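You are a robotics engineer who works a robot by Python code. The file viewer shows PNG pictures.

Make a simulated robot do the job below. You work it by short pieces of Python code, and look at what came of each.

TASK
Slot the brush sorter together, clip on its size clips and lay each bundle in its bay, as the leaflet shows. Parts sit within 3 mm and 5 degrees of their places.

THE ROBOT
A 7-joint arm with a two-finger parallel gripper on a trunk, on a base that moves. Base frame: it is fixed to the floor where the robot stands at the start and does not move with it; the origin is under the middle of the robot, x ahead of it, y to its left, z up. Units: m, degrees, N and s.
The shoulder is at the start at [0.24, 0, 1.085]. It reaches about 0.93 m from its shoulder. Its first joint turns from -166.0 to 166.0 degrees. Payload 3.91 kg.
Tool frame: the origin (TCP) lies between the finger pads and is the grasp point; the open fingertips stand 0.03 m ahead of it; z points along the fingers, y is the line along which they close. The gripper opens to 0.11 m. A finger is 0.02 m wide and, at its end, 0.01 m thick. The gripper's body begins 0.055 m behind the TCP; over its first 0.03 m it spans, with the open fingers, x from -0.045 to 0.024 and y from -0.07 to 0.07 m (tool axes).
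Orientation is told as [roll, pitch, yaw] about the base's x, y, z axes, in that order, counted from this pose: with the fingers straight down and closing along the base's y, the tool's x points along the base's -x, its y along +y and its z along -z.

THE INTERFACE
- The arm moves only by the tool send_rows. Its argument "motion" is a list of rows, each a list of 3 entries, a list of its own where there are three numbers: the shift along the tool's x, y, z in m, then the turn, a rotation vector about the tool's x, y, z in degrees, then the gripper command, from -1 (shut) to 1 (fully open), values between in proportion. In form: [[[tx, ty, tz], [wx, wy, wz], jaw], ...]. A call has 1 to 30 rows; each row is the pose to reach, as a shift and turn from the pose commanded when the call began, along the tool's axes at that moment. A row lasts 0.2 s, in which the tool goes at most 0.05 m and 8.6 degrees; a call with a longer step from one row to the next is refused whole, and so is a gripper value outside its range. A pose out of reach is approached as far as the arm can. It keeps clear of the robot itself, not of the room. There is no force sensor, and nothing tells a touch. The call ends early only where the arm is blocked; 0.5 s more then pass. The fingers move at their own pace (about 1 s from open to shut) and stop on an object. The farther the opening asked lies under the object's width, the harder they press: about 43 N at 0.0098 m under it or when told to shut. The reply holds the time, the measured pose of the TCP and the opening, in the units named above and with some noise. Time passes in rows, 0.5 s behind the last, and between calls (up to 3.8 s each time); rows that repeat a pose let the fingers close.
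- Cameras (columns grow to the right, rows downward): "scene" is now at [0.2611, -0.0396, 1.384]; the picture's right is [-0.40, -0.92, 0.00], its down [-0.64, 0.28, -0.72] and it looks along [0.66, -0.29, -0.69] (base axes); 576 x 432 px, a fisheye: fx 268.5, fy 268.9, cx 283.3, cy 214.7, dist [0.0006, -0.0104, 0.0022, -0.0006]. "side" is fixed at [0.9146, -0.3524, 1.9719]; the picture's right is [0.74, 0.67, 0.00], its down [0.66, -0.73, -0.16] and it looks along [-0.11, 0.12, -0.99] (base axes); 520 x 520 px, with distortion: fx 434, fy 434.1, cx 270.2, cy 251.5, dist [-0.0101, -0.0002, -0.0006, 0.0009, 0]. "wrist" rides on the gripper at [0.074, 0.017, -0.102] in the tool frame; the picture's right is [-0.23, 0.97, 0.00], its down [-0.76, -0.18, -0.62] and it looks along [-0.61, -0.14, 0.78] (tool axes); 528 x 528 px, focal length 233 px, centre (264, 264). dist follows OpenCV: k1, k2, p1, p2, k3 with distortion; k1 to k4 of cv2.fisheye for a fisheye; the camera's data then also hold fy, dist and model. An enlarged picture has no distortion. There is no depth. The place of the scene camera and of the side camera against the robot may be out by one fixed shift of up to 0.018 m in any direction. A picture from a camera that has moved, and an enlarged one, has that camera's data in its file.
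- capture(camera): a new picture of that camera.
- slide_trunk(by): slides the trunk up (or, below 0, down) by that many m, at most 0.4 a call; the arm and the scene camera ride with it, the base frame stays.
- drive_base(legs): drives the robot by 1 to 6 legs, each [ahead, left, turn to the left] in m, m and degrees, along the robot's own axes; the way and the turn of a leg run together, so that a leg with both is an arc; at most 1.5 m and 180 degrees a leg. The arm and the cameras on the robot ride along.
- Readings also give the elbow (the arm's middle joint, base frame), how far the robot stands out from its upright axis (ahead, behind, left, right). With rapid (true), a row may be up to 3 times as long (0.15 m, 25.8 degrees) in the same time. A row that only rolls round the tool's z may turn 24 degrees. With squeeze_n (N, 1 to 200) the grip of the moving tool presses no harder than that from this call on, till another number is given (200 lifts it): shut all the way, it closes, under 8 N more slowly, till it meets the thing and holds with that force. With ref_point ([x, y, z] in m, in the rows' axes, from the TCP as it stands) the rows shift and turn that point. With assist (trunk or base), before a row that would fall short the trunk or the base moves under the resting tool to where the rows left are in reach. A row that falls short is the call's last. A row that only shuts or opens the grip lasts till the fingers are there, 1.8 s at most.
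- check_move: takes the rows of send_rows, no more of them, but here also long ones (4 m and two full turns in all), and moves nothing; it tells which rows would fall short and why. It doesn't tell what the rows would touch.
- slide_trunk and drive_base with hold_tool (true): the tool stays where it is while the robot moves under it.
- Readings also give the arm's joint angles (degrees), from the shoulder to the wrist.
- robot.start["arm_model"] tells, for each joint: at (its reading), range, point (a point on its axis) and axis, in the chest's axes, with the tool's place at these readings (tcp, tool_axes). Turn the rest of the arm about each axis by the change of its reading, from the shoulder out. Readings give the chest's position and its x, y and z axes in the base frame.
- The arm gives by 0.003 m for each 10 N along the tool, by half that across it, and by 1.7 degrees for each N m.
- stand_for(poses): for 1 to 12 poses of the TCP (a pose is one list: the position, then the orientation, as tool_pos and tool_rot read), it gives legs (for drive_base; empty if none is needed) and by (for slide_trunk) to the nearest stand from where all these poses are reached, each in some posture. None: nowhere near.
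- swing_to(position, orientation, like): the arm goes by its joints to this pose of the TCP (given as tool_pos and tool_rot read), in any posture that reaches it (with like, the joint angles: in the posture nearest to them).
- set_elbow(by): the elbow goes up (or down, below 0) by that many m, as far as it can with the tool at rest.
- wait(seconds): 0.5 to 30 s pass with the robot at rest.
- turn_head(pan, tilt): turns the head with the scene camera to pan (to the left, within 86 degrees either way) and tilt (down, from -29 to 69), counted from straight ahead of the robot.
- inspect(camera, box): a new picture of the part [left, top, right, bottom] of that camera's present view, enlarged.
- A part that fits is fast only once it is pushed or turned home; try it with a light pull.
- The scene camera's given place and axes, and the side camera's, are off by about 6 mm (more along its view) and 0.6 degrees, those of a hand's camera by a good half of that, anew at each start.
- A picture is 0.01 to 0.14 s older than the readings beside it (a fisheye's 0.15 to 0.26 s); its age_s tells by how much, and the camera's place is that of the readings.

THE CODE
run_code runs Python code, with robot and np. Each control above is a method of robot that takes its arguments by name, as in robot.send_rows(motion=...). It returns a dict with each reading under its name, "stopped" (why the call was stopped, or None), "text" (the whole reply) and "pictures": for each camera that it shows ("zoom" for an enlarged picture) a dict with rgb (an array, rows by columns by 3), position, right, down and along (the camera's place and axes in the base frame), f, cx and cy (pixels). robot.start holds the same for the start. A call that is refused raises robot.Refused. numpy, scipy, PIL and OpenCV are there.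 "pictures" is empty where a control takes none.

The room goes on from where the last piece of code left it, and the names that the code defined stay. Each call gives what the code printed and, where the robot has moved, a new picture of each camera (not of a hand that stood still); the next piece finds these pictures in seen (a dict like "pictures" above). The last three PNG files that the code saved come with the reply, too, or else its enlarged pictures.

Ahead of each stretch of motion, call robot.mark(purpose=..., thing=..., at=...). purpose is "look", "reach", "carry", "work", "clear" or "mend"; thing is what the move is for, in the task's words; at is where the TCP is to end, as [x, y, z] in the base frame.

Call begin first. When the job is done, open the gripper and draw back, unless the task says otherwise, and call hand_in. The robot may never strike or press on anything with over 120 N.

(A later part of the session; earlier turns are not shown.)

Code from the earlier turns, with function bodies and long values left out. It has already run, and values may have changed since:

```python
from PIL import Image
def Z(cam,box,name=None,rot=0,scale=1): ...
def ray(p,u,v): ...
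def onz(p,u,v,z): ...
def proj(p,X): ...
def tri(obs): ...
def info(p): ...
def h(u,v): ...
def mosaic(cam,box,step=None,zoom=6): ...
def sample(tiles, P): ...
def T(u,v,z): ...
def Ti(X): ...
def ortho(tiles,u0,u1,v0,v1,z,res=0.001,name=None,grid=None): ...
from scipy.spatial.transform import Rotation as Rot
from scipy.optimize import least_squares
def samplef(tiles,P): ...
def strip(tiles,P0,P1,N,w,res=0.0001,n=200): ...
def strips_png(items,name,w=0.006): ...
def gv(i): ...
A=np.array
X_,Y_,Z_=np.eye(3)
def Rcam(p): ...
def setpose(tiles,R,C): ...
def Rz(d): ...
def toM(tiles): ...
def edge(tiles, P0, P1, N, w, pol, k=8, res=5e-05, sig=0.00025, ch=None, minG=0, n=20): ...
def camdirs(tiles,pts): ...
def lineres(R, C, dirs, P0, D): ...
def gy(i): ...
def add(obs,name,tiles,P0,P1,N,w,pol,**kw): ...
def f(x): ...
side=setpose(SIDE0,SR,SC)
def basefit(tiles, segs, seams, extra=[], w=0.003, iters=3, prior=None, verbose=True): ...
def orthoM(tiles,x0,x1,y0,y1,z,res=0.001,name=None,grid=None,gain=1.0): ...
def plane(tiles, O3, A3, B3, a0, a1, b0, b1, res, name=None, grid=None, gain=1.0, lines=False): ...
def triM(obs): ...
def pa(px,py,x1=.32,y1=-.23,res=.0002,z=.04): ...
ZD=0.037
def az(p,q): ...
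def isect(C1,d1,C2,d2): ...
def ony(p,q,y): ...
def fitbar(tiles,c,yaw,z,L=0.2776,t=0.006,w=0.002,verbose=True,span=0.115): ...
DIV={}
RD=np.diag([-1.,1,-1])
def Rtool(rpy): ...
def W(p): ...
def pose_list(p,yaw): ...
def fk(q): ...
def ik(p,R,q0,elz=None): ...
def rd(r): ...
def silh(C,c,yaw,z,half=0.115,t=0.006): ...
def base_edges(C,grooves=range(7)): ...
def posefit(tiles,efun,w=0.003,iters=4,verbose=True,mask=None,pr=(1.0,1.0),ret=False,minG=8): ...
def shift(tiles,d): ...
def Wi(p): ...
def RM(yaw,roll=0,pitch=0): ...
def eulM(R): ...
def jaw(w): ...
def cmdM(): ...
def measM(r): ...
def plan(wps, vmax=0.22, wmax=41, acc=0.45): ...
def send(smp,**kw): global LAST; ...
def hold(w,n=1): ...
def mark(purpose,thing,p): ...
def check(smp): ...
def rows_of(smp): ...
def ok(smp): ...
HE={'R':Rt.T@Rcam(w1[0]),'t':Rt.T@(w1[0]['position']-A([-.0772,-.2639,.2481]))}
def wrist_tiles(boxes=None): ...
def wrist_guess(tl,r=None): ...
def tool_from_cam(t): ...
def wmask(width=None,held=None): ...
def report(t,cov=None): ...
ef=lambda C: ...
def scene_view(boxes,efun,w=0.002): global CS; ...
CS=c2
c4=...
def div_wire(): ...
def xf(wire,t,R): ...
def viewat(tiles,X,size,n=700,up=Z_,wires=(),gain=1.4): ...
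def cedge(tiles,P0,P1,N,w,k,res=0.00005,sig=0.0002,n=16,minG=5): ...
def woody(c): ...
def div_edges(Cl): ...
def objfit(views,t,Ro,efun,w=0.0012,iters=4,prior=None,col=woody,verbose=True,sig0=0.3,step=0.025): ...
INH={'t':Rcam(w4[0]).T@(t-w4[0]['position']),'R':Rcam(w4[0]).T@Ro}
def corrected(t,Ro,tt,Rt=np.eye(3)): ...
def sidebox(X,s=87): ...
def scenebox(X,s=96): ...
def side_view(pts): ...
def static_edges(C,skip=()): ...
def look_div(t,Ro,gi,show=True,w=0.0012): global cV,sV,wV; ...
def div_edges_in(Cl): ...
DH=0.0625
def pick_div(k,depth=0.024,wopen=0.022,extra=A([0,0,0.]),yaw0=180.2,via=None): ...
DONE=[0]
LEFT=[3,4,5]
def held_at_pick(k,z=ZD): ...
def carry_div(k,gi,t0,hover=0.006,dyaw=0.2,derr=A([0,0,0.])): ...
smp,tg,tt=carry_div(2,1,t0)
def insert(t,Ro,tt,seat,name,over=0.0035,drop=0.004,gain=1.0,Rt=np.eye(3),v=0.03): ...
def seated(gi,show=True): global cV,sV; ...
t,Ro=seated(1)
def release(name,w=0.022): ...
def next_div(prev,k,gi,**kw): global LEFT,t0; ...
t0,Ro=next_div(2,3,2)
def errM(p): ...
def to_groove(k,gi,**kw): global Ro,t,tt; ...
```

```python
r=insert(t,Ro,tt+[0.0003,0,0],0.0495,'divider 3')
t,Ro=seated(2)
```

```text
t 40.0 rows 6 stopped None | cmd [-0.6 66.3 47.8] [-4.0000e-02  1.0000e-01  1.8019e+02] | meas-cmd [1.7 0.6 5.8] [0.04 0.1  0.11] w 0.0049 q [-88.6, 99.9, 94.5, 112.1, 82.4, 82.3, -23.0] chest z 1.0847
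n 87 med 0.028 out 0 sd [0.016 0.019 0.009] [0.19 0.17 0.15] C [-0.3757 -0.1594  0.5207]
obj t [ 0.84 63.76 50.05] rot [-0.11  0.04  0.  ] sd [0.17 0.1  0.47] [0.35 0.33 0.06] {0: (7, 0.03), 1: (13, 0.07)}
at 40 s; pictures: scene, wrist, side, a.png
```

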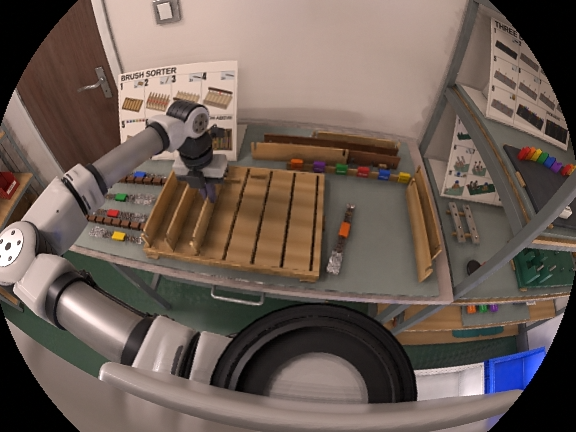

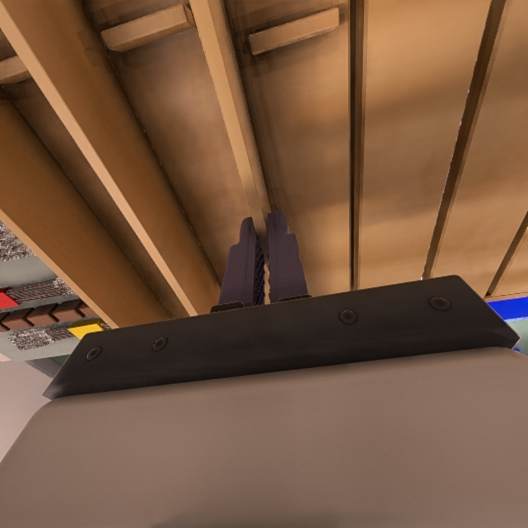

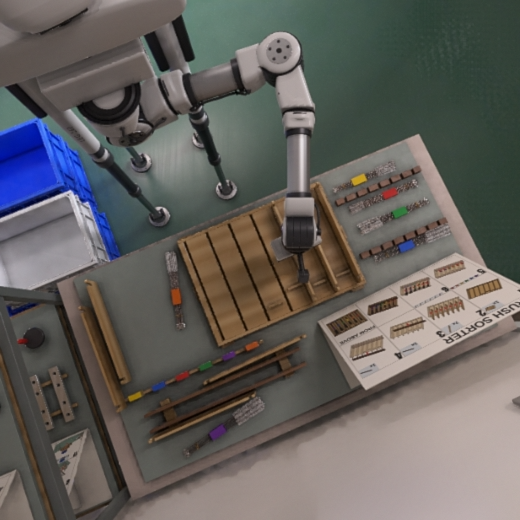

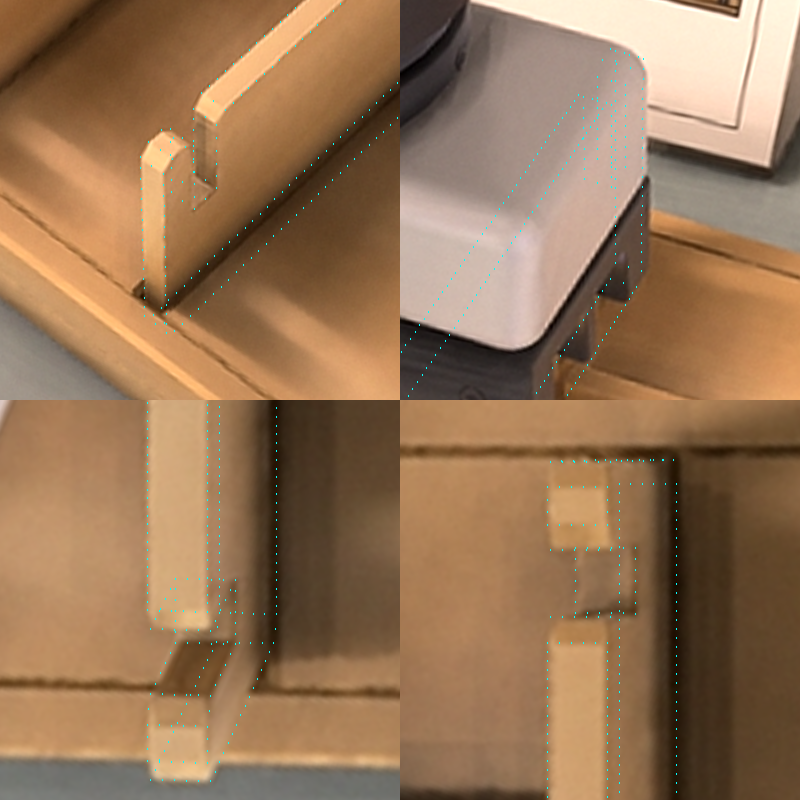

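```python
def errM(p):
    y=p[1]; return A([np.interp(y,[-.5,-.31,.06,.19],[-2.4,-1.9,1.1,1.0]),np.interp(y,[-.5,-.41,-.35,-.31,.06,.127,.19],[0.3,0.4,1.1,1.2,-2.4,-2.6,-3.3]),np.interp(y,[-.5,-.31,.06,.19],[0,0,2.5,1.5])])*1e-3
t0,Ro=next_div(3,4,3,wopen=0.02)
to_groove(4,3)
```

```text
t 41.3 rows 2 stopped None | cmd [-0.6 66.3 50.8] [-4.0000e-02  1.0000e-01  1.8019e+02] | meas-cmd [ 1.1 -0.4 -1.3] [0.04 0.1  0.11] w 0.0218 q [-88.6, 99.8, 94.8, 112.4, 82.7, 82.0, -23.2] chest z 1.0852
t 45.9 rows 19 stopped None | cmd [   4.1 -453.8   43. ] [  0.     0.   180.18] | meas-cmd [ 1.5 -0.3 -1.5] [-0.    0.3   0.12] w 0.0047 q [-18.4, 104.5, 100.3, 108.6, 79.0, 76.0, -87.9] chest z 1.0852
obj t [   1.95 -452.51   37.3 ] rot [ 0.23 -0.01  0.03] sd [0.09 0.06 0.06] [0.08 0.06 0.03] {0: (24, 0.02)}
part - cmd [-2.13  1.32 -5.7 ] yaw -180.16
t 49.3 rows 15 stopped None | cmd [-0.8  1.8 72.1] [  0.    0.  180.2] | meas-cmd [ 0.8  1.7 -1.1] [ 0.  -0.1  0. ] w 0.0047 q [-85.2, 102.6, 92.7, 118.4, 80.1, 81.8, -32.7] chest z 1.0878
n 59 med 0.021 out 0 sd [0.024 0.031 0.01 ] [0.29 0.22 0.27] C [-0.3747 -0.1605  0.5227]
n 20 med 0.003 out 0 sd [0.057 0.048 0.025] [2.   0.16 0.2 ] C [ 0.0744 -0.0145  0.1747]
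vis tool [ 2.77  1.2  73.79] [1.8000e-01 2.0000e-01 1.8026e+02] | vis-cmd [ 3.54 -0.61  1.68] [0.18 0.2  0.06] | vis-meas [ 2.71 -2.31  2.79] [0.18 0.3  0.06]
obj t [ 0.73  1.56 65.59] rot [-0.39  0.2   0.06] sd [0.14 0.09 0.42] [0.09 0.22 0.05] {0: (13, 0.04), 1: (14, 0.05), 2: (7, 0.06)}
at 49 s; pictures: scene, wrist, side, a.png
```

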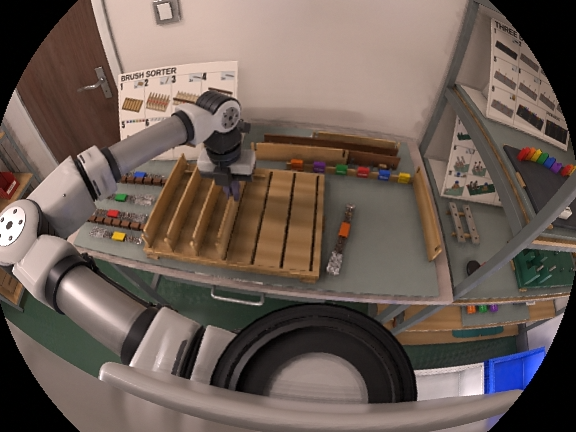

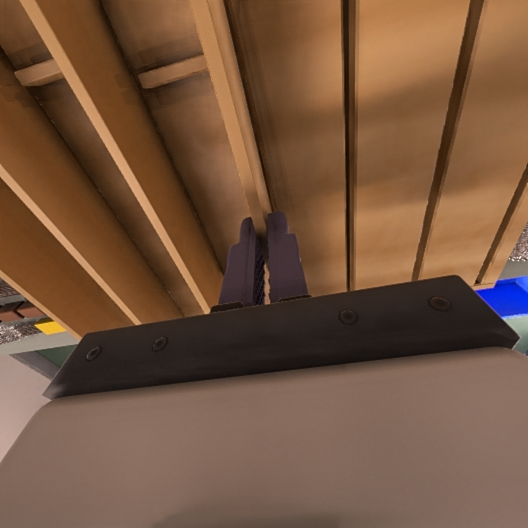

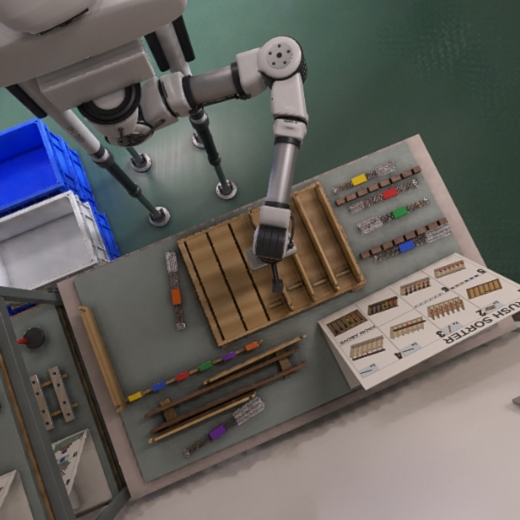

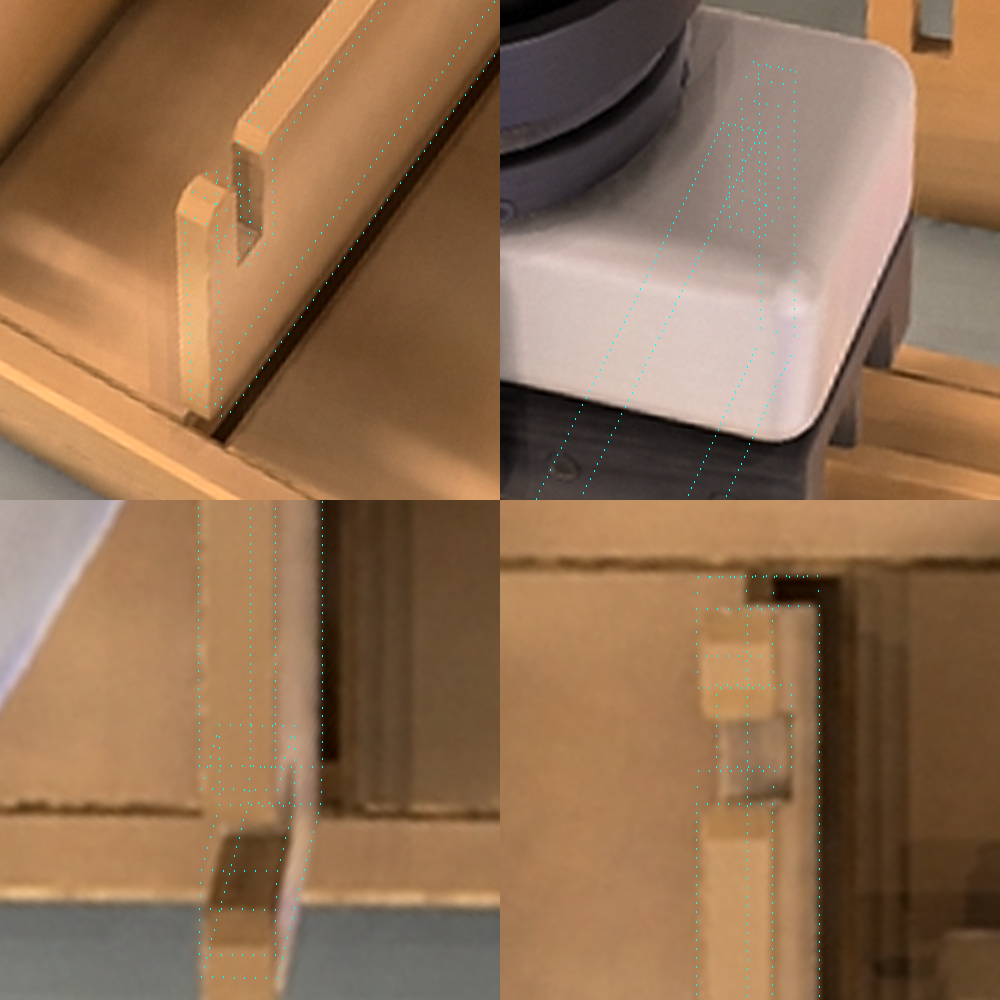

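```python
def score(views,t,Ro,efun,col=woody,step=0.025):
    sc_=0
    for tl,mask in views:
        C=tl[0]['position']
        for a,b,wt in efun(Ro.T@(C-t)):
            P0,P1=t+Ro@a,t+Ro@b;L=np.linalg.norm(b-a);D=(P1-P0)/L;N=np.cross(D,(P0+P1)/2-C);N/=np.linalg.norm(N)
            e=[x for x in cedge(tl,P0,P1,N,0.0005,max(1,int(L/step))) if col(x[3]) or col(x[4])]
            sc_+=sum(np.exp(-(x[1]/0.00025)**2) for x in e)*(2 if L<0.06 else 1)
    return sc_
def multifit(views,t,Ro,efun,w=0.0015,offs=(-.0025,0,.0025),**kw):
    best=None
    for dx in offs:
        tt_,R_=objfit(views,t+Ro[:,0]*dx,Ro,efun,w=w,verbose=False,**kw);s_=score(views,tt_,R_,efun,kw.get('col',woody))
        print('   start',dx,(tt_*1e3).round(2),round(s_,1))
        if best is None or s_>best[0]: best=(s_,tt_,R_)
    return objfit(views,best[1],best[2],efun,w=0.0007,iters=2,**kw)
def show_div(t,Ro,n=450):
    wi=xf(div_wire(),t,Ro);D=Ro[:,0]
    Image.fromarray(np.vstack([np.hstack([viewat(cV,t-D*.125-Z_*.03,.08,n,wires=wi),viewat(cV,t+D*.125-Z_*.03,.08,n,wires=wi)]),np.hstack([viewat(sV,t-D*.125-Z_*.02,.04,n,wires=wi),viewat(sV,t+D*.125-Z_*.02,.04,n,wires=wi)])])).save('a.png')
def look_div(t,Ro,gi,w=0.0015,depth=0.024):
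    global cV,sV,wV
    cV=scene_view([scenebox(t+[-.09,0,-.03]),scenebox(t+[.08,0,-.03]),scenebox([0,-.12,0],130),scenebox([0.0,-.4,0.03],130),scenebox([-.1,.1,0.0],110)],lambda C: static_edges(C,[gi]))
    sV=side_view([t+[-.08,0,0],t+[.08,0,0]])
    WT=wrist_tiles([[150,0,340,190],[320,0,510,190],[150,130,340,320],[320,120,510,310],[0,60,190,250]])
    Rc=Ro@INH['R'].T;wV=setpose(WT,Rc,t-Rc@INH['t']+Z_*(0.024-depth))
    wV=posefit(wV,lambda C: static_edges(C,[gi]),w=0.0025,iters=4,mask=wmask(0.006),pr=(60,30));p,R=report(wV)
    t1=A([t[0],p[1],p[2]-0.03+depth+0.0003])
    t,Ro=multifit([(cV,None),(sV,None),(wV,wmask(0.006))],t1,Ro,div_edges,w=w)
    show_div(t,Ro);return t,Ro
t,Ro=multifit([(cV,None),(sV,None),(wV,wmask(0.006))],A([0,0.0013,0.068]),np.eye(3),div_edges);show_div(t,Ro)
```

```text
start -0.0025 [-2.18  1.57 65.27] 39.4
   start 0 [ 0.9   1.55 65.4 ] 28.1
   start 0.0025 [ 1.65  1.73 64.94] 33.0
obj t [-2.18  1.58 65.28] rot [-0.33  0.14  0.05] sd [0.14 0.07 0.29] [0.08 0.2  0.03] {0: (13, 0.02), 1: (17, 0.08), 2: (6, 0.04)}
at 49 s; pictures: a.png
```

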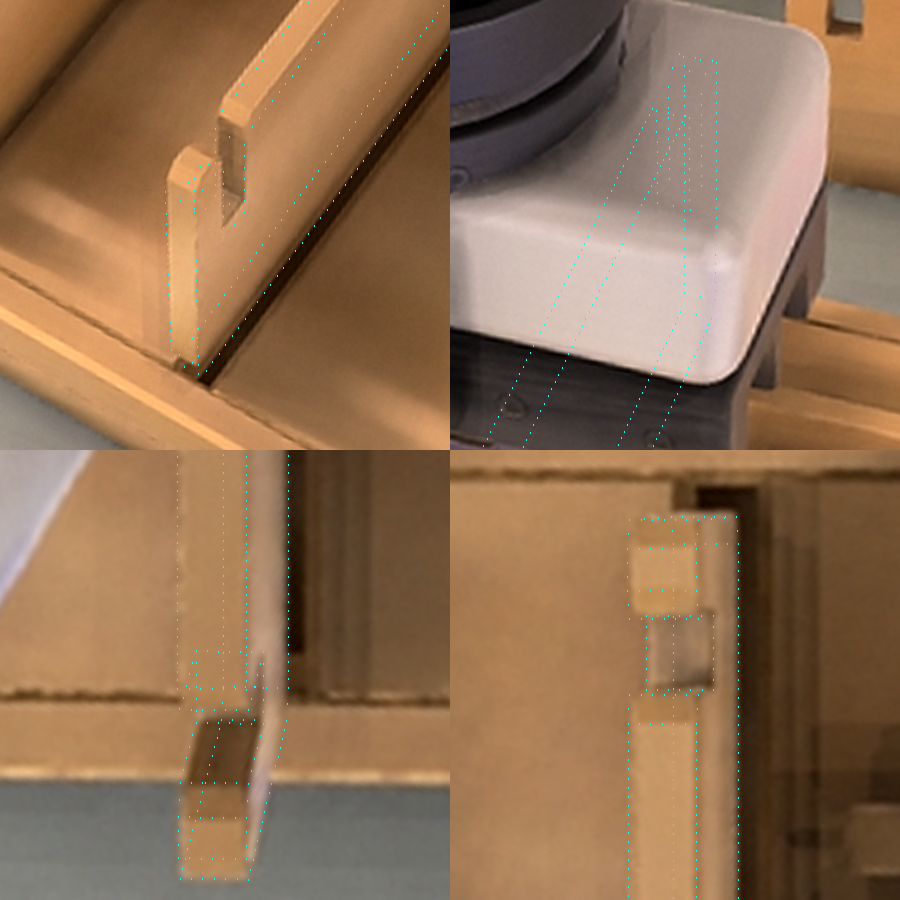

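```python
def soft(Ro,k=(0.6,0.3,1.0)):
    e=eulM(Ro@RD);e[2]=(e[2]+90)%180-90
    return e,Rot.from_euler('xyz',e*(1-A(k)),degrees=True).as_matrix()
def insert(t,Ro,tt,seat,name,over=0.0035,v=0.03,H=DH,mouth=0.0):
    # aim the lower edge, not the top
    e,Rt=soft(Ro)
    bot=t+Ro@[0,0,-H];drop=float(np.clip(bot[2]-mouth-0.002,0.0003,0.006))
    b1=A([tt[0],tt[1],bot[2]-drop]);p1,R1=corrected(bot,Ro,b1,Rt)
    p2=p1+A([0,0,seat-H-over-b1[2]])
    mark('work',name,p2)
    return send(plan([dict(p=p1,R=R1,v=0.008,blend=0.0005),dict(p=p2,v=v)]))
def seated(gi):
    global cV,sV
    t=A([0,gy(gi),0.0498])
    cV=scene_view([scenebox(t+[-.09,0,-.03]),scenebox(t+[.08,0,-.03]),scenebox([0,-.12,0],130),scenebox([0.0,-.4,0.03],130)],lambda C: static_edges(C,[gi]))
    sV=side_view([t+[-.08,0,0],t+[.08,0,0]])
    t,Ro=objfit([(cV,None),(sV,None)],t,np.eye(3),div_edges_in,w=0.0013,prior=[0.3,0.5,1,5,5,5]);show_div(t,Ro,400)
    return t,Ro
r=insert(t,Ro,tt,0.0495,'divider 4')
t,Ro=seated(3)
```

```text
t 50.7 rows 5 stopped None | cmd [ 1.5  0.4 52.8] [ 2.0000e-01 -4.0000e-02  1.8015e+02] | meas-cmd [1.1 1.  1.7] [0.   0.24 0.05] w 0.0047 q [-84.1, 101.4, 94.9, 118.2, 82.1, 80.6, -33.3] chest z 1.088
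n 61 med 0.025 out 0 sd [0.023 0.032 0.01 ] [0.3  0.22 0.27] C [-0.3748 -0.1601  0.5228]
obj t [ 0.52 -0.45 50.28] rot [-0.11 -0.01 -0.04] sd [0.11 0.09 0.55] [0.35 0.35 0.05] {0: (7, 0.03), 1: (13, 0.03)}
at 51 s; pictures: scene, wrist, side, a.png
```

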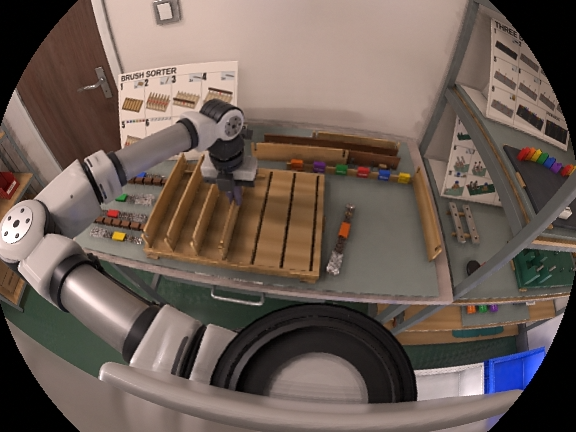

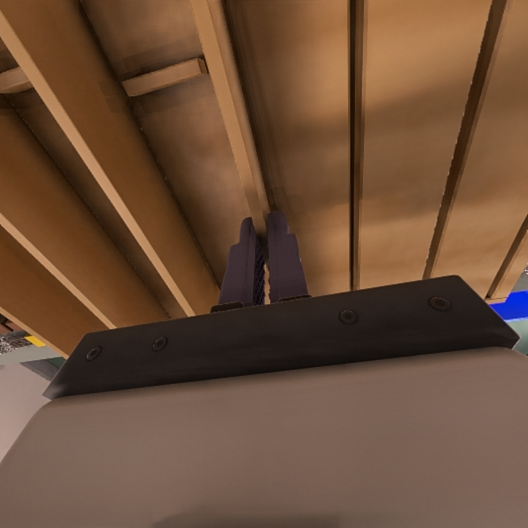

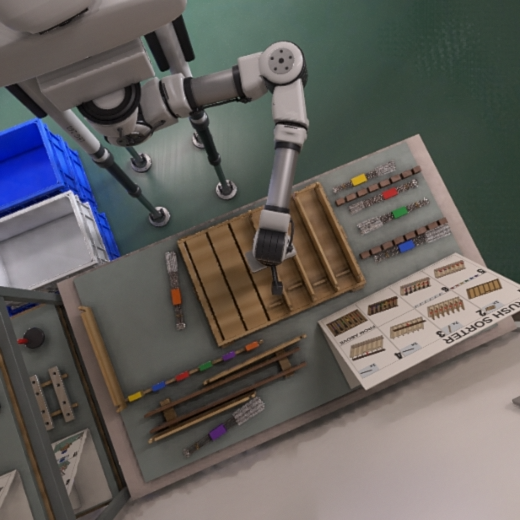

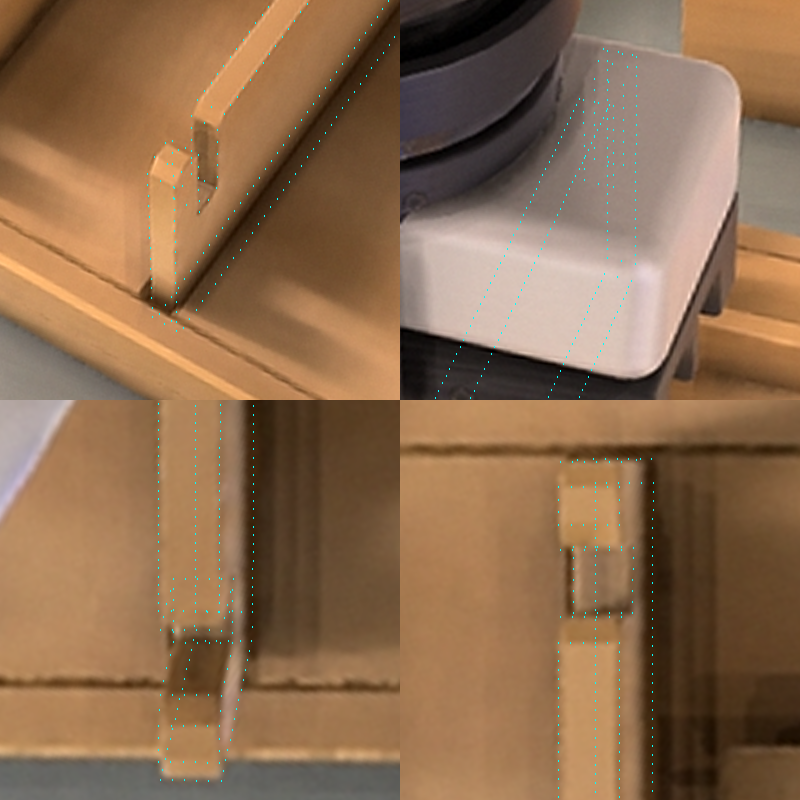

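```python
def errM(p):
    y=p[1]; return A([np.interp(y,[-.5,-.31,0,.19],[-1.2,-1.5,0.2,1.0]),np.interp(y,[-.5,-.41,-.35,-.31,0,.06,.127,.19],[1.0,0.8,1.1,1.2,-1,-2.4,-2.6,-3.3]),np.interp(y,[-.5,-.31,.06,.19],[0,0,0.5,1.5])])*1e-3
t0,Ro=next_div(4,5,4,wopen=0.022)
to_groove(5,4,hover=0.007)
```

```text
t 52.0 rows 2 stopped None | cmd [ 1.5  0.4 55.8] [ 2.0000e-01 -4.0000e-02  1.8015e+02] | meas-cmd [ 1.5  2.2 -0.1] [0.   0.24 0.05] w 0.0219 q [-84.2, 101.6, 94.7, 118.3, 82.0, 80.7, -33.4] chest z 1.0878
t 56.5 rows 18 stopped None | cmd [  60.4 -489.2   43. ] [  0.     0.   180.93] | meas-cmd [ 1.8  1.4 -1.2] [-0.    0.2  -0.13] w 0.005 q [-11.7, 102.4, 101.7, 94.2, 78.0, 77.7, -80.9] chest z 1.0875
obj t [  59.36 -486.27   37.3 ] rot [ 0.23 -0.01  0.73] sd [0.09 0.06 0.06] [0.11 0.06 0.04] {0: (22, 0.04)}
part - cmd [-1.01  2.9  -5.7 ] yaw -180.21
t 59.9 rows 15 stopped None | cmd [ -0.1 -63.   74.9] [  0.    0.  180.2] | meas-cmd [0.4 0.6 0.3] [ 0.1 -0.1  0. ] w 0.005 q [-79.4, 104.5, 92.0, 123.2, 78.9, 80.5, -42.8] chest z 1.0847
n 44 med 0.012 out 0 sd [0.071 0.047 0.01 ] [0.39 0.67 0.48] C [-0.3742 -0.1585  0.5223]
n 24 med 0.007 out 0 sd [0.058 0.048 0.025] [2.   0.16 0.2 ] C [ 0.0744 -0.0793  0.1781]
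vis tool [  2.93 -63.38  77.16] [2.2000e-01 1.3000e-01 1.8012e+02] | vis-cmd [ 2.99 -0.43  2.29] [ 0.22  0.13 -0.08] | vis-meas [ 2.6  -1.04  1.96] [ 0.12  0.23 -0.08]
   start -0.0025 [ -1.55 -63.21  74.48] 20.4
   start 0 [ -1.55 -63.21  74.49] 20.5
   start 0.0025 [  3.1  -63.32  75.15] 20.3
obj t [ -1.47 -63.21  74.75] rot [-0.13  1.73 -0.21] sd [0.29 0.07 0.6 ] [0.12 0.4  0.04] {0: (13, 0.19), 1: (11, 0.21), 2: (6, 0.08)}
at 60 s; pictures: scene, wrist, side, a.png
```

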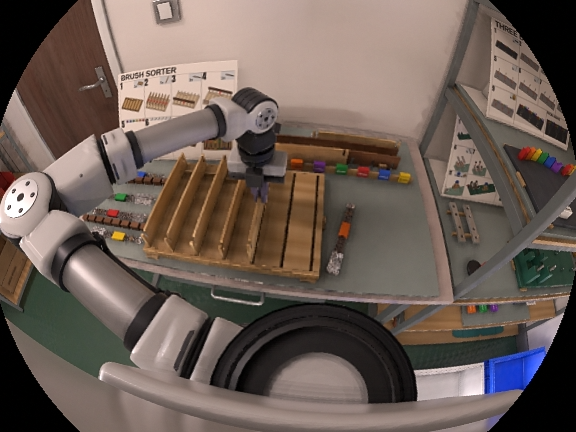

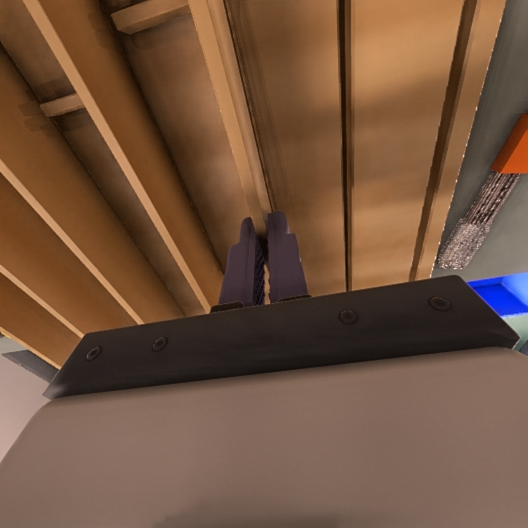

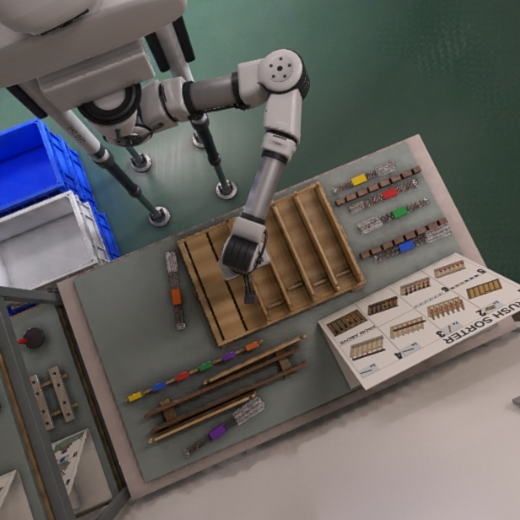

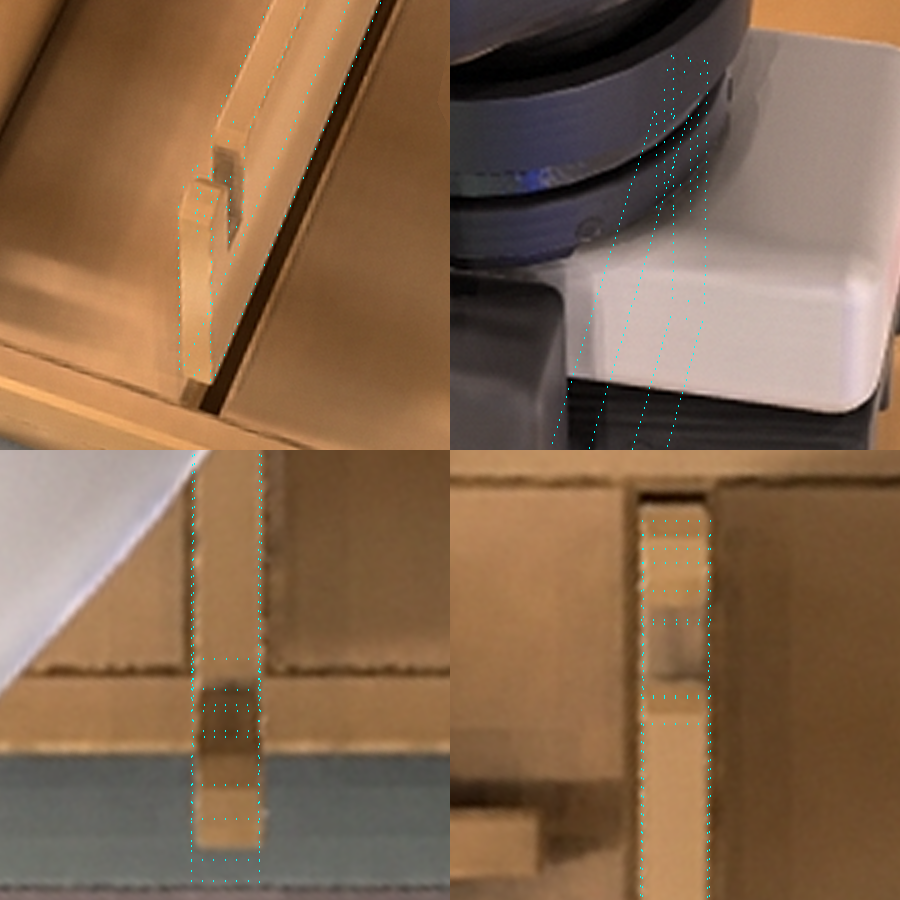

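```python
t,Ro=multifit([(cV,None),(sV,None),(wV,wmask(0.006))],A([-0.0002,-0.0633,0.0715]),Rz(-0.15),div_edges,w=0.001,offs=(-.001,0,.001),prior=[0.3,0.1,1,3,3,1.5]);show_div(t,Ro)
```

```text
start -0.001 [ -0.39 -62.81  73.86] 23.9
   start 0 [ -0.39 -62.81  73.87] 23.9
   start 0.001 [  2.23 -63.18  71.03] 19.2
obj t [ -0.36 -62.8   74.52] rot [-0.38 -0.05 -0.4 ] sd [0.19 0.07 0.52] [0.12 0.15 0.04] {0: (13, 0.09), 1: (12, 0.13), 2: (5, 0.15)}
at 60 s; pictures: a.png
```

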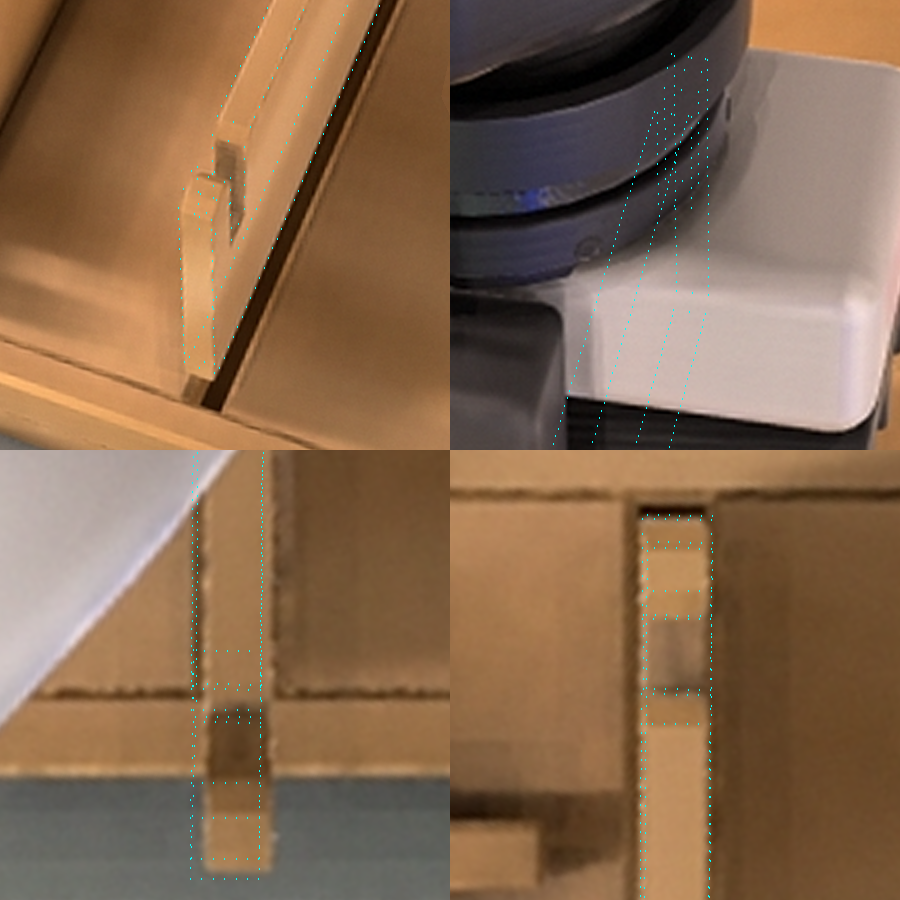

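```python
t=A([-0.0002,-0.0632,0.072]);Ro=Rz(-0.12)
r=insert(t,Ro,tt,0.0495,'divider 5')
# more fixed edges for the scene camera: clip tops, rails, mat
CLIPY={}
for nm,y in [('orange',-.129),('purple',-.1925),('green',-.256),('red',-.3195),('blue',-.383),('yellow',-.4468)]:
    e1=edge(side,[.176,y-.016,.0074],[.184,y-.016,.0074],Y_,0.002,0,k=1,ch=[1,-0.5,-0.5] if nm in('orange','red') else [1,0,-1] if nm in('yellow',) else [-1,0,1] if nm in ('blue',) else [0,-1,1] if nm=='purple' else [-1,1,0])
    e2=cedge(side,A([.1868,y-.012,.0074]),A([.1868,y+.012,.0074]),X_,0.002,2);e3=cedge(side,A([.1733,y-.012,.0074]),A([.1733,y+.012,.0074]),X_,0.002,2)
    e1=cedge(side,A([.175,y-.016,.0074]),A([.177,y-.016,.0074]),Y_,0.002,1)+cedge(side,A([.1835,y-.016,.0074]),A([.1855,y-.016,.0074]),Y_,0.002,1)
    print(nm,[round(x[0][1]*1e3+16,2) for x in e1],[round(x[0][0]*1e3,2) for x in e2+e3])
for xr in (.2330,.2728):
    print(fitbar(side,(xr,-.228),90,0.0232,span=0.13))
t,Ro=seated(4)
```

```text
t 61.8 rows 8 stopped None | cmd [  0.1 -63.3  48.9] [  0.     0.   180.32] | meas-cmd [-0.2  1.9  4.6] [ 0.1   0.   -0.02] w 0.005 q [-78.5, 103.0, 95.0, 123.0, 81.6, 79.0, -43.4] chest z 1.0855
orange [np.float64(-128.93), np.float64(-128.97)] [np.float64(187.03), np.float64(187.02), np.float64(173.45), np.float64(173.45)]
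purple [np.float64(-191.93), np.float64(-192.44)] [np.float64(187.08), np.float64(187.1), np.float64(173.19), np.float64(173.25)]
green [np.float64(-255.81), np.float64(-256.02)] [np.float64(186.99), np.float64(187.12), np.float64(173.22), np.float64(173.17)]
red [np.float64(-319.42), np.float64(-319.51)] [np.float64(187.01), np.float64(187.02), np.float64(173.29), np.float64(173.2)]
blue [np.float64(-382.82), np.float64(-382.93)] [np.float64(186.98), np.float64(187.0), np.float64(173.3), np.float64(173.15)]
yellow [np.float64(-446.41), np.float64(-446.48)] [np.float64(186.94), np.float64(186.97), np.float64(173.5), np.float64(173.38)]
res [-0.01 -0.04 -0.04  0.03  0.06  0.03  0.03  0.01 -0.01 -0.06]
(array([ 0.23320833, -0.228     ]), np.float64(89.94497549580849))
res [-0.03 -0.09 -0.02  0.13  0.08  0.05  0.05  0.02 -0.06 -0.08]
(array([ 0.27298149, -0.228     ]), np.float64(89.94443397655775))
n 41 med 0.015 out 0 sd [0.089 0.054 0.01 ] [0.49 0.82 0.51] C [-0.3743 -0.157   0.5229]
obj t [  0.83 -63.31  51.06] rot [ 0.08 -0.08 -0.07] sd [0.17 0.06 0.62] [0.34 0.4  0.04] {0: (7, 0.02), 1: (14, 0.09)}
at 62 s; pictures: scene, wrist, side, a.png
```

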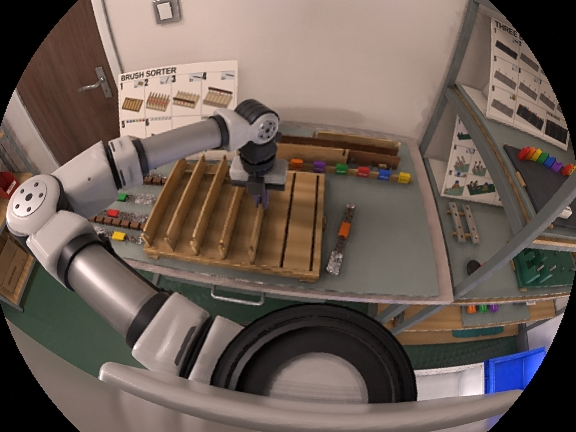

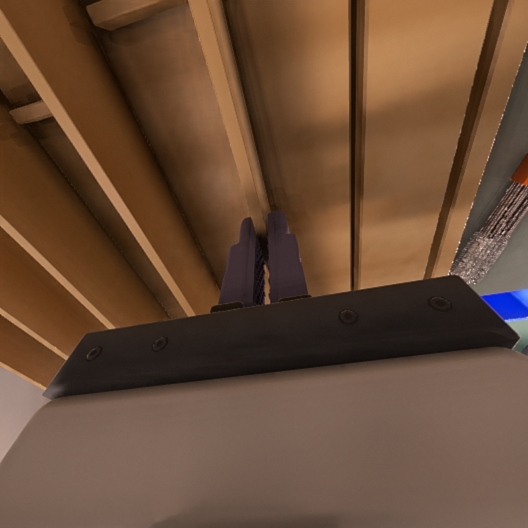

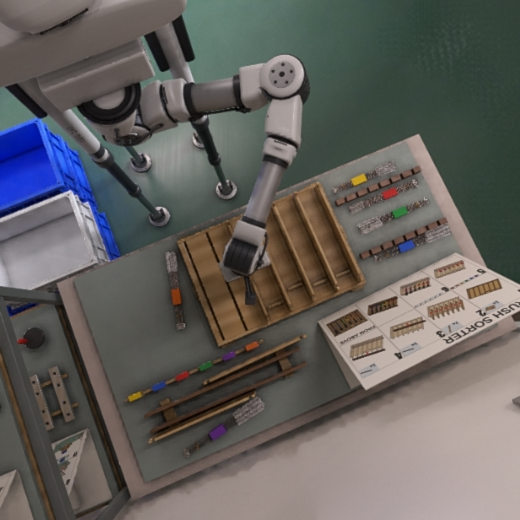

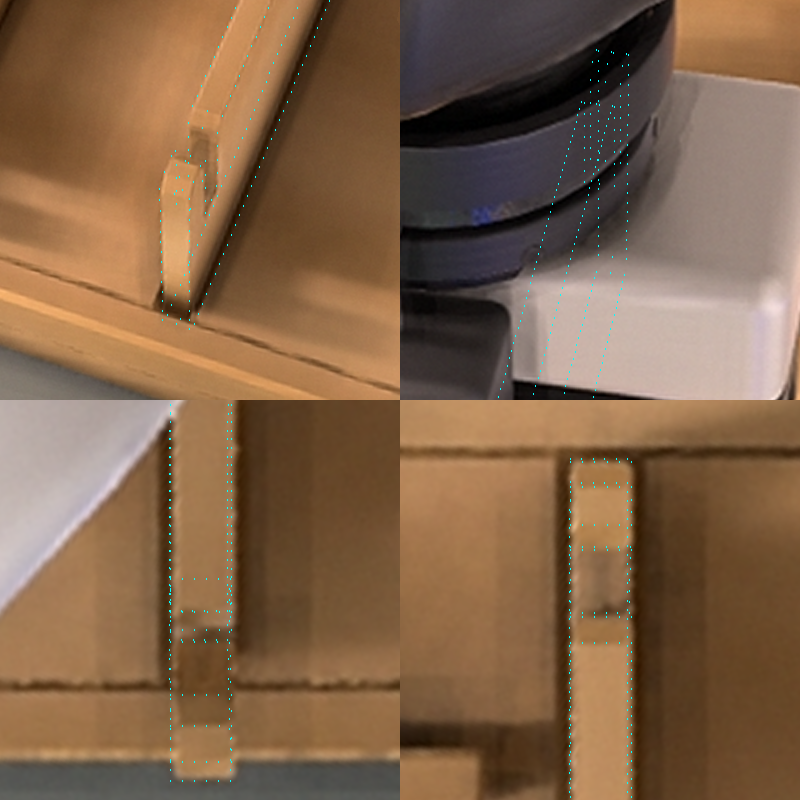

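```python
send(release('divider 5'));DONE.append(4)
p,R=cmdM();c,yaw=DIV[6]
g=A([c[0],c[1],0.080]);g=g-errM(g)
smp=plan([dict(p=[p[0],p[1],0.105],blend=0.018,v=0.15),dict(p=[g[0],g[1],0.102],R=RM(yaw+0.2),w=0.016,blend=0.02),dict(p=g,v=0.1)])
assert ok(smp)
mark('reach','divider 6',g);r=send(smp)
CLIPS={'orange':-.1290,'purple':-.1924,'green':-.2559,'red':-.3194,'blue':-.3829,'yellow':-.4464};CLX=0.1802;CLZ=0.0074
ONSTRIP=list(CLIPS);RAILS={1:.2332,2:.2730};RZ=0.0232;RIN=[1,2];LEFT=[6,7]
def posefit(tiles,efun,w=0.003,iters=4,verbose=True,mask=None,sd=(0.3,3.0),ref=None,minG=8):
    Rr,Cr=ref if ref is not None else (Rcam(tiles[0]),tiles[0]['position'].copy())
    for it in range(iters):
        R0=Rcam(tiles[0]);C0=tiles[0]['position'];ob=[]
        for P0,P1,N,pol,wt in efun(C0):
            L=np.linalg.norm(P1-P0)
            if pol=='dark': e=edge(tiles,P0,P1,N,w,pol,k=1,n=60,sig=0.0004)
            elif pol==0: e=cedge(tiles,P0,P1,N,w,max(1,int(L/0.025)),minG=minG)
            else: e=edge(tiles,P0,P1,N,w,pol,k=max(1,int(L/0.025)),minG=minG)
            if e:
                d=camdirs(tiles,[x[0] for x in e])
                if mask is not None: d=d[mask(d)]
                if len(d): ob.append((d,P0,(P1-P0)/L,wt))
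        fs=0.4 if it==0 else 0.1
        def f(x):
            R=Rot.from_rotvec(x[:3]).as_matrix()@R0;C=C0+x[3:6]
            r=np.concatenate([lineres(R,C,d,P,D)*1e3*wt for d,P,D,wt in ob]);r=np.sign(r)*fs*np.sqrt(np.log1p((r/fs)**2))
            return np.r_[r,np.degrees(Rot.from_matrix(R@Rr.T).as_rotvec())/sd[0]*0.1,(C-Cr)*1e3/A(sd[1])*0.1]
        s=least_squares(f,np.zeros(6),x_scale=1e-3)
        tiles=setpose(tiles,Rot.from_rotvec(s.x[:3]).as_matrix()@R0,C0+s.x[3:6])
        w=max(w*0.5,0.0008)
    cov=np.linalg.inv(s.jac.T@s.jac)*0.1**2
    if verbose: print('n',len(s.fun)-6,'med',np.median(abs(s.fun)).round(3),'out',(abs(s.fun)>0.15).sum(),'sd',np.degrees(np.sqrt(np.diag(cov))[:3]).round(3),(np.sqrt(np.diag(cov))[3:]*1e3).round(2),'C',tiles[0]['position'].round(4))
    return tiles
def static_edges(C,skip=(),skipdiv=()):
    free=[i for i in range(7) if i not in DONE and i not in skip]
    E=base_edges(C,free)
    for k in LEFT:
        if k not in skipdiv: a=silh(C,*DIV[k],ZD);E.append(a[:3]+(0,1.0))
    for k in RIN: a=silh(C,(RAILS[k],-.228),89.945,RZ,half=0.2);E.append(a[:3]+(0,0.8))
    for nm in ONSTRIP:
        y=CLIPS[nm];sx=np.sign(CLX-C[0]);sy=np.sign(y-C[1])
        E.append((A([CLX+sx*.0068,y-.012,CLZ]),A([CLX+sx*.0068,y+.012,CLZ]),X_,0,0.8))
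        E.append((A([CLX-.005,y+sy*.016,CLZ]),A([CLX+.005,y+sy*.016,CLZ]),Y_,0,0.8))
    return E
CREF=(Rcam(c4[0]),A([-.3751,-.1596,.5208]))
def scene_view(boxes,efun,w=0.002):
    global CS
    tl=[Z('scene',b) for b in boxes];C=CREF[1]+Z_*(LAST['chest position'][2]-1.0847)
    CS=posefit(setpose(tl,CREF[0],C),efun,w=w,iters=4,sd=(0.12,A([.4,.4,.8])),ref=(CREF[0],C));return CS
def wrist_view(efun,boxes=None,w=0.003,width=None,dp=None,sd=(0.25,3.0)):
    WT=wrist_tiles(boxes);p,R=cmdM();p=p+(errM(p) if dp is None else dp);R=RM(0,0.2,0.2)@RD@R
    t=posefit(setpose(WT,R@HE['R'],p+R@HE['t']),efun,w=w,iters=5,mask=wmask(width),sd=sd);return t
wV=wrist_view(static_edges);p,R=report(wV)
orthoM(wV,.1,.32,-.27,-.0,ZD,0.00025,'a.png',0.01);
```

```text
t 62.7 rows 2 stopped None | cmd [  0.1 -63.3  51.9] [  0.     0.   180.32] | meas-cmd [-0.3  1.8 -0.6] [ 0.1   0.   -0.02] w 0.0221 q [-78.6, 103.0, 95.2, 123.2, 81.8, 78.8, -43.6] chest z 1.0846
t 66.3 rows 15 stopped None | cmd [ 213.  -132.8   79.8] [ 0.    0.   91.83] | meas-cmd [-1.1  0.  -0.4] [ 0.1   0.1  -0.23] w 0.0159 q [-44.2, 97.1, 92.7, 78.6, 82.5, 88.9, 54.0] chest z 1.0847
n 25 med 0.027 out 1 sd [0.128 0.073 0.045] [0.22 0.38 0.18] C [ 0.2009 -0.2068  0.1811]
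vis tool [ 214.16 -134.8    80.09] [ 0.19  0.2  91.68] | vis-cmd [ 1.16 -1.98  0.33] [ 0.19  0.2  -0.15] | vis-meas [ 2.23 -1.98  0.69] [0.09 0.1  0.08]
at 66 s; pictures: scene, wrist, side, a.png
```

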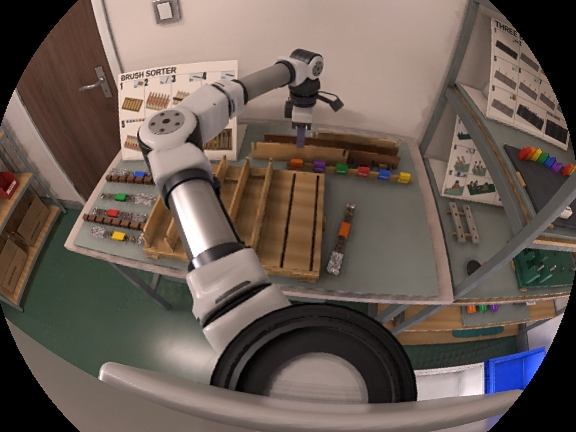

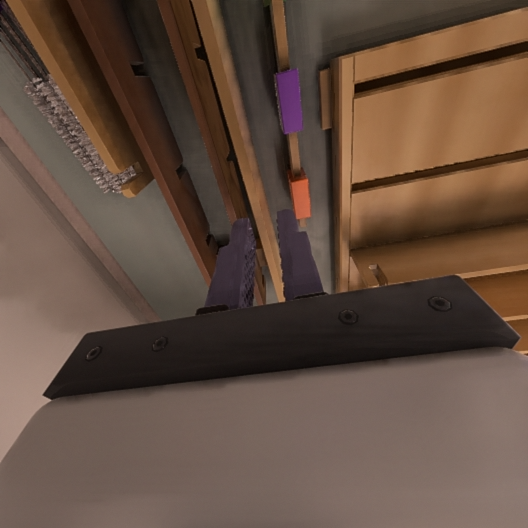

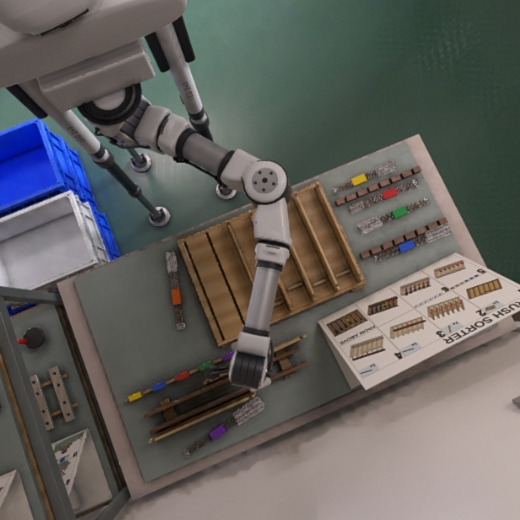

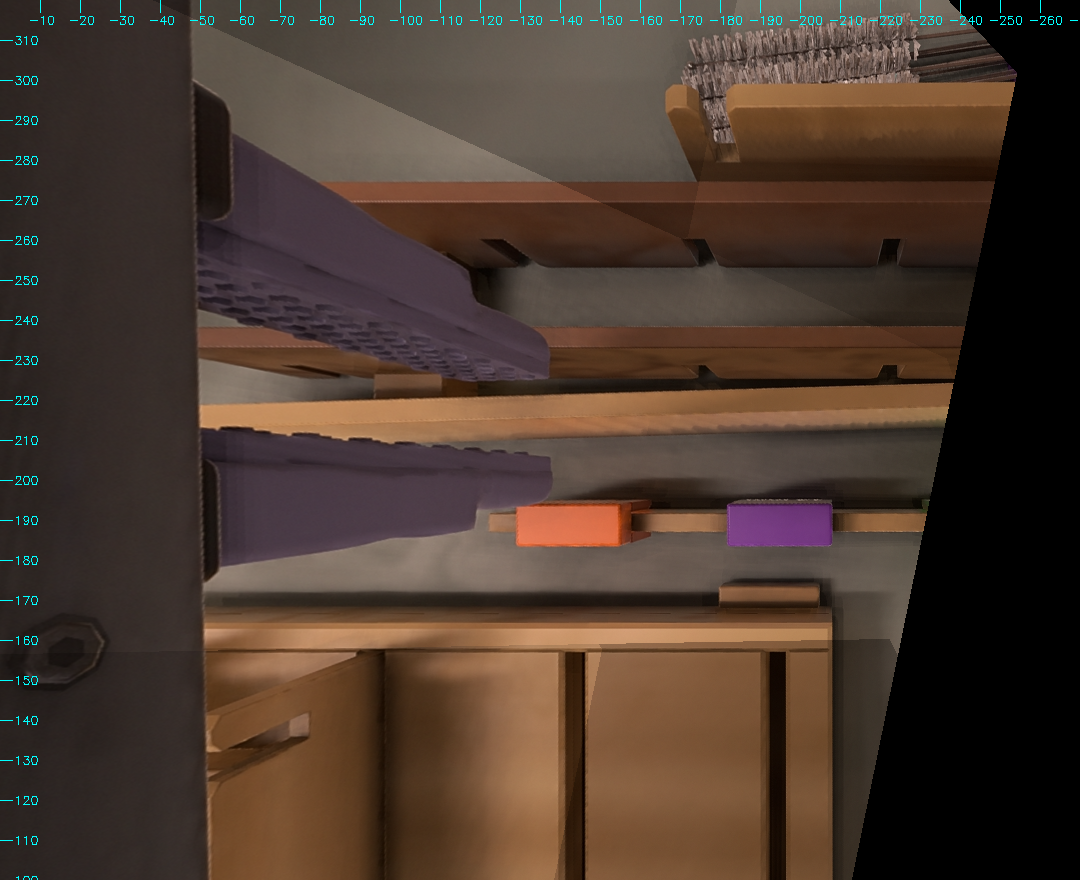

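```python
def posescore(tiles,efun,mask=None):
    s_=0
    for P0,P1,N,pol,wt in efun(tiles[0]['position']):
        L=np.linalg.norm(P1-P0)
        if pol=='dark': e=edge(tiles,P0,P1,N,0.0006,pol,k=1,n=60,sig=0.0004,minG=0.2)
        elif pol==0: e=cedge(tiles,P0,P1,N,0.0006,max(1,int(L/0.025)),minG=8)
        else: e=edge(tiles,P0,P1,N,0.0006,pol,k=max(1,int(L/0.025)),minG=8)
        if e:
            m=mask(camdirs(tiles,[x[0] for x in e])) if mask else np.ones(len(e),bool)
            s_+=sum(np.exp(-(x[1]/0.0003)**2)*min(1,x[2]/25) for x,mm in zip(e,m) if mm)
    return s_
def wrist_multi(tiles,efun,offs,width=None,sd=(0.25,3.0)):
    best=None
    for o in offs:
        t_=posefit(shift(tiles,o),efun,w=0.002,iters=4,mask=wmask(width),sd=sd,verbose=False);s_=posescore(t_,efun,wmask(width))
        print('   start',o,(tool_from_cam(t_)[0]*1e3).round(1),round(s_,1))
        if best is None or s_>best[0]: best=(s_,t_)
    return posefit(best[1],efun,w=0.001,iters=2,mask=wmask(width),sd=sd)
wV=wrist_multi(wV,static_edges,[[0,0,0],[-.003,0,0],[-.006,0,0]]);p,R=report(wV)
orthoM(wV,.1,.32,-.27,-.0,ZD,0.0003,'a.png',0.01);
```

```text
start [0, 0, 0] [ 214.2 -134.8   80.1] 21.9
   start [-0.003, 0, 0] [ 210.6 -134.7   80. ] 8.9
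   start [-0.006, 0, 0] [ 208.2 -135.    80.2] 26.8
n 33 med 0.021 out 2 sd [0.108 0.061 0.039] [0.18 0.31 0.18] C [ 0.1947 -0.2072  0.181 ]
vis tool [ 208.24 -135.08   80.21] [3.200e-01 8.000e-02 9.161e+01] | vis-cmd [-4.77 -2.26  0.45] [ 0.32  0.08 -0.22] | vis-meas [-3.7  -2.26  0.81] [ 0.22 -0.02  0.01]
at 66 s; pictures: a.png
```

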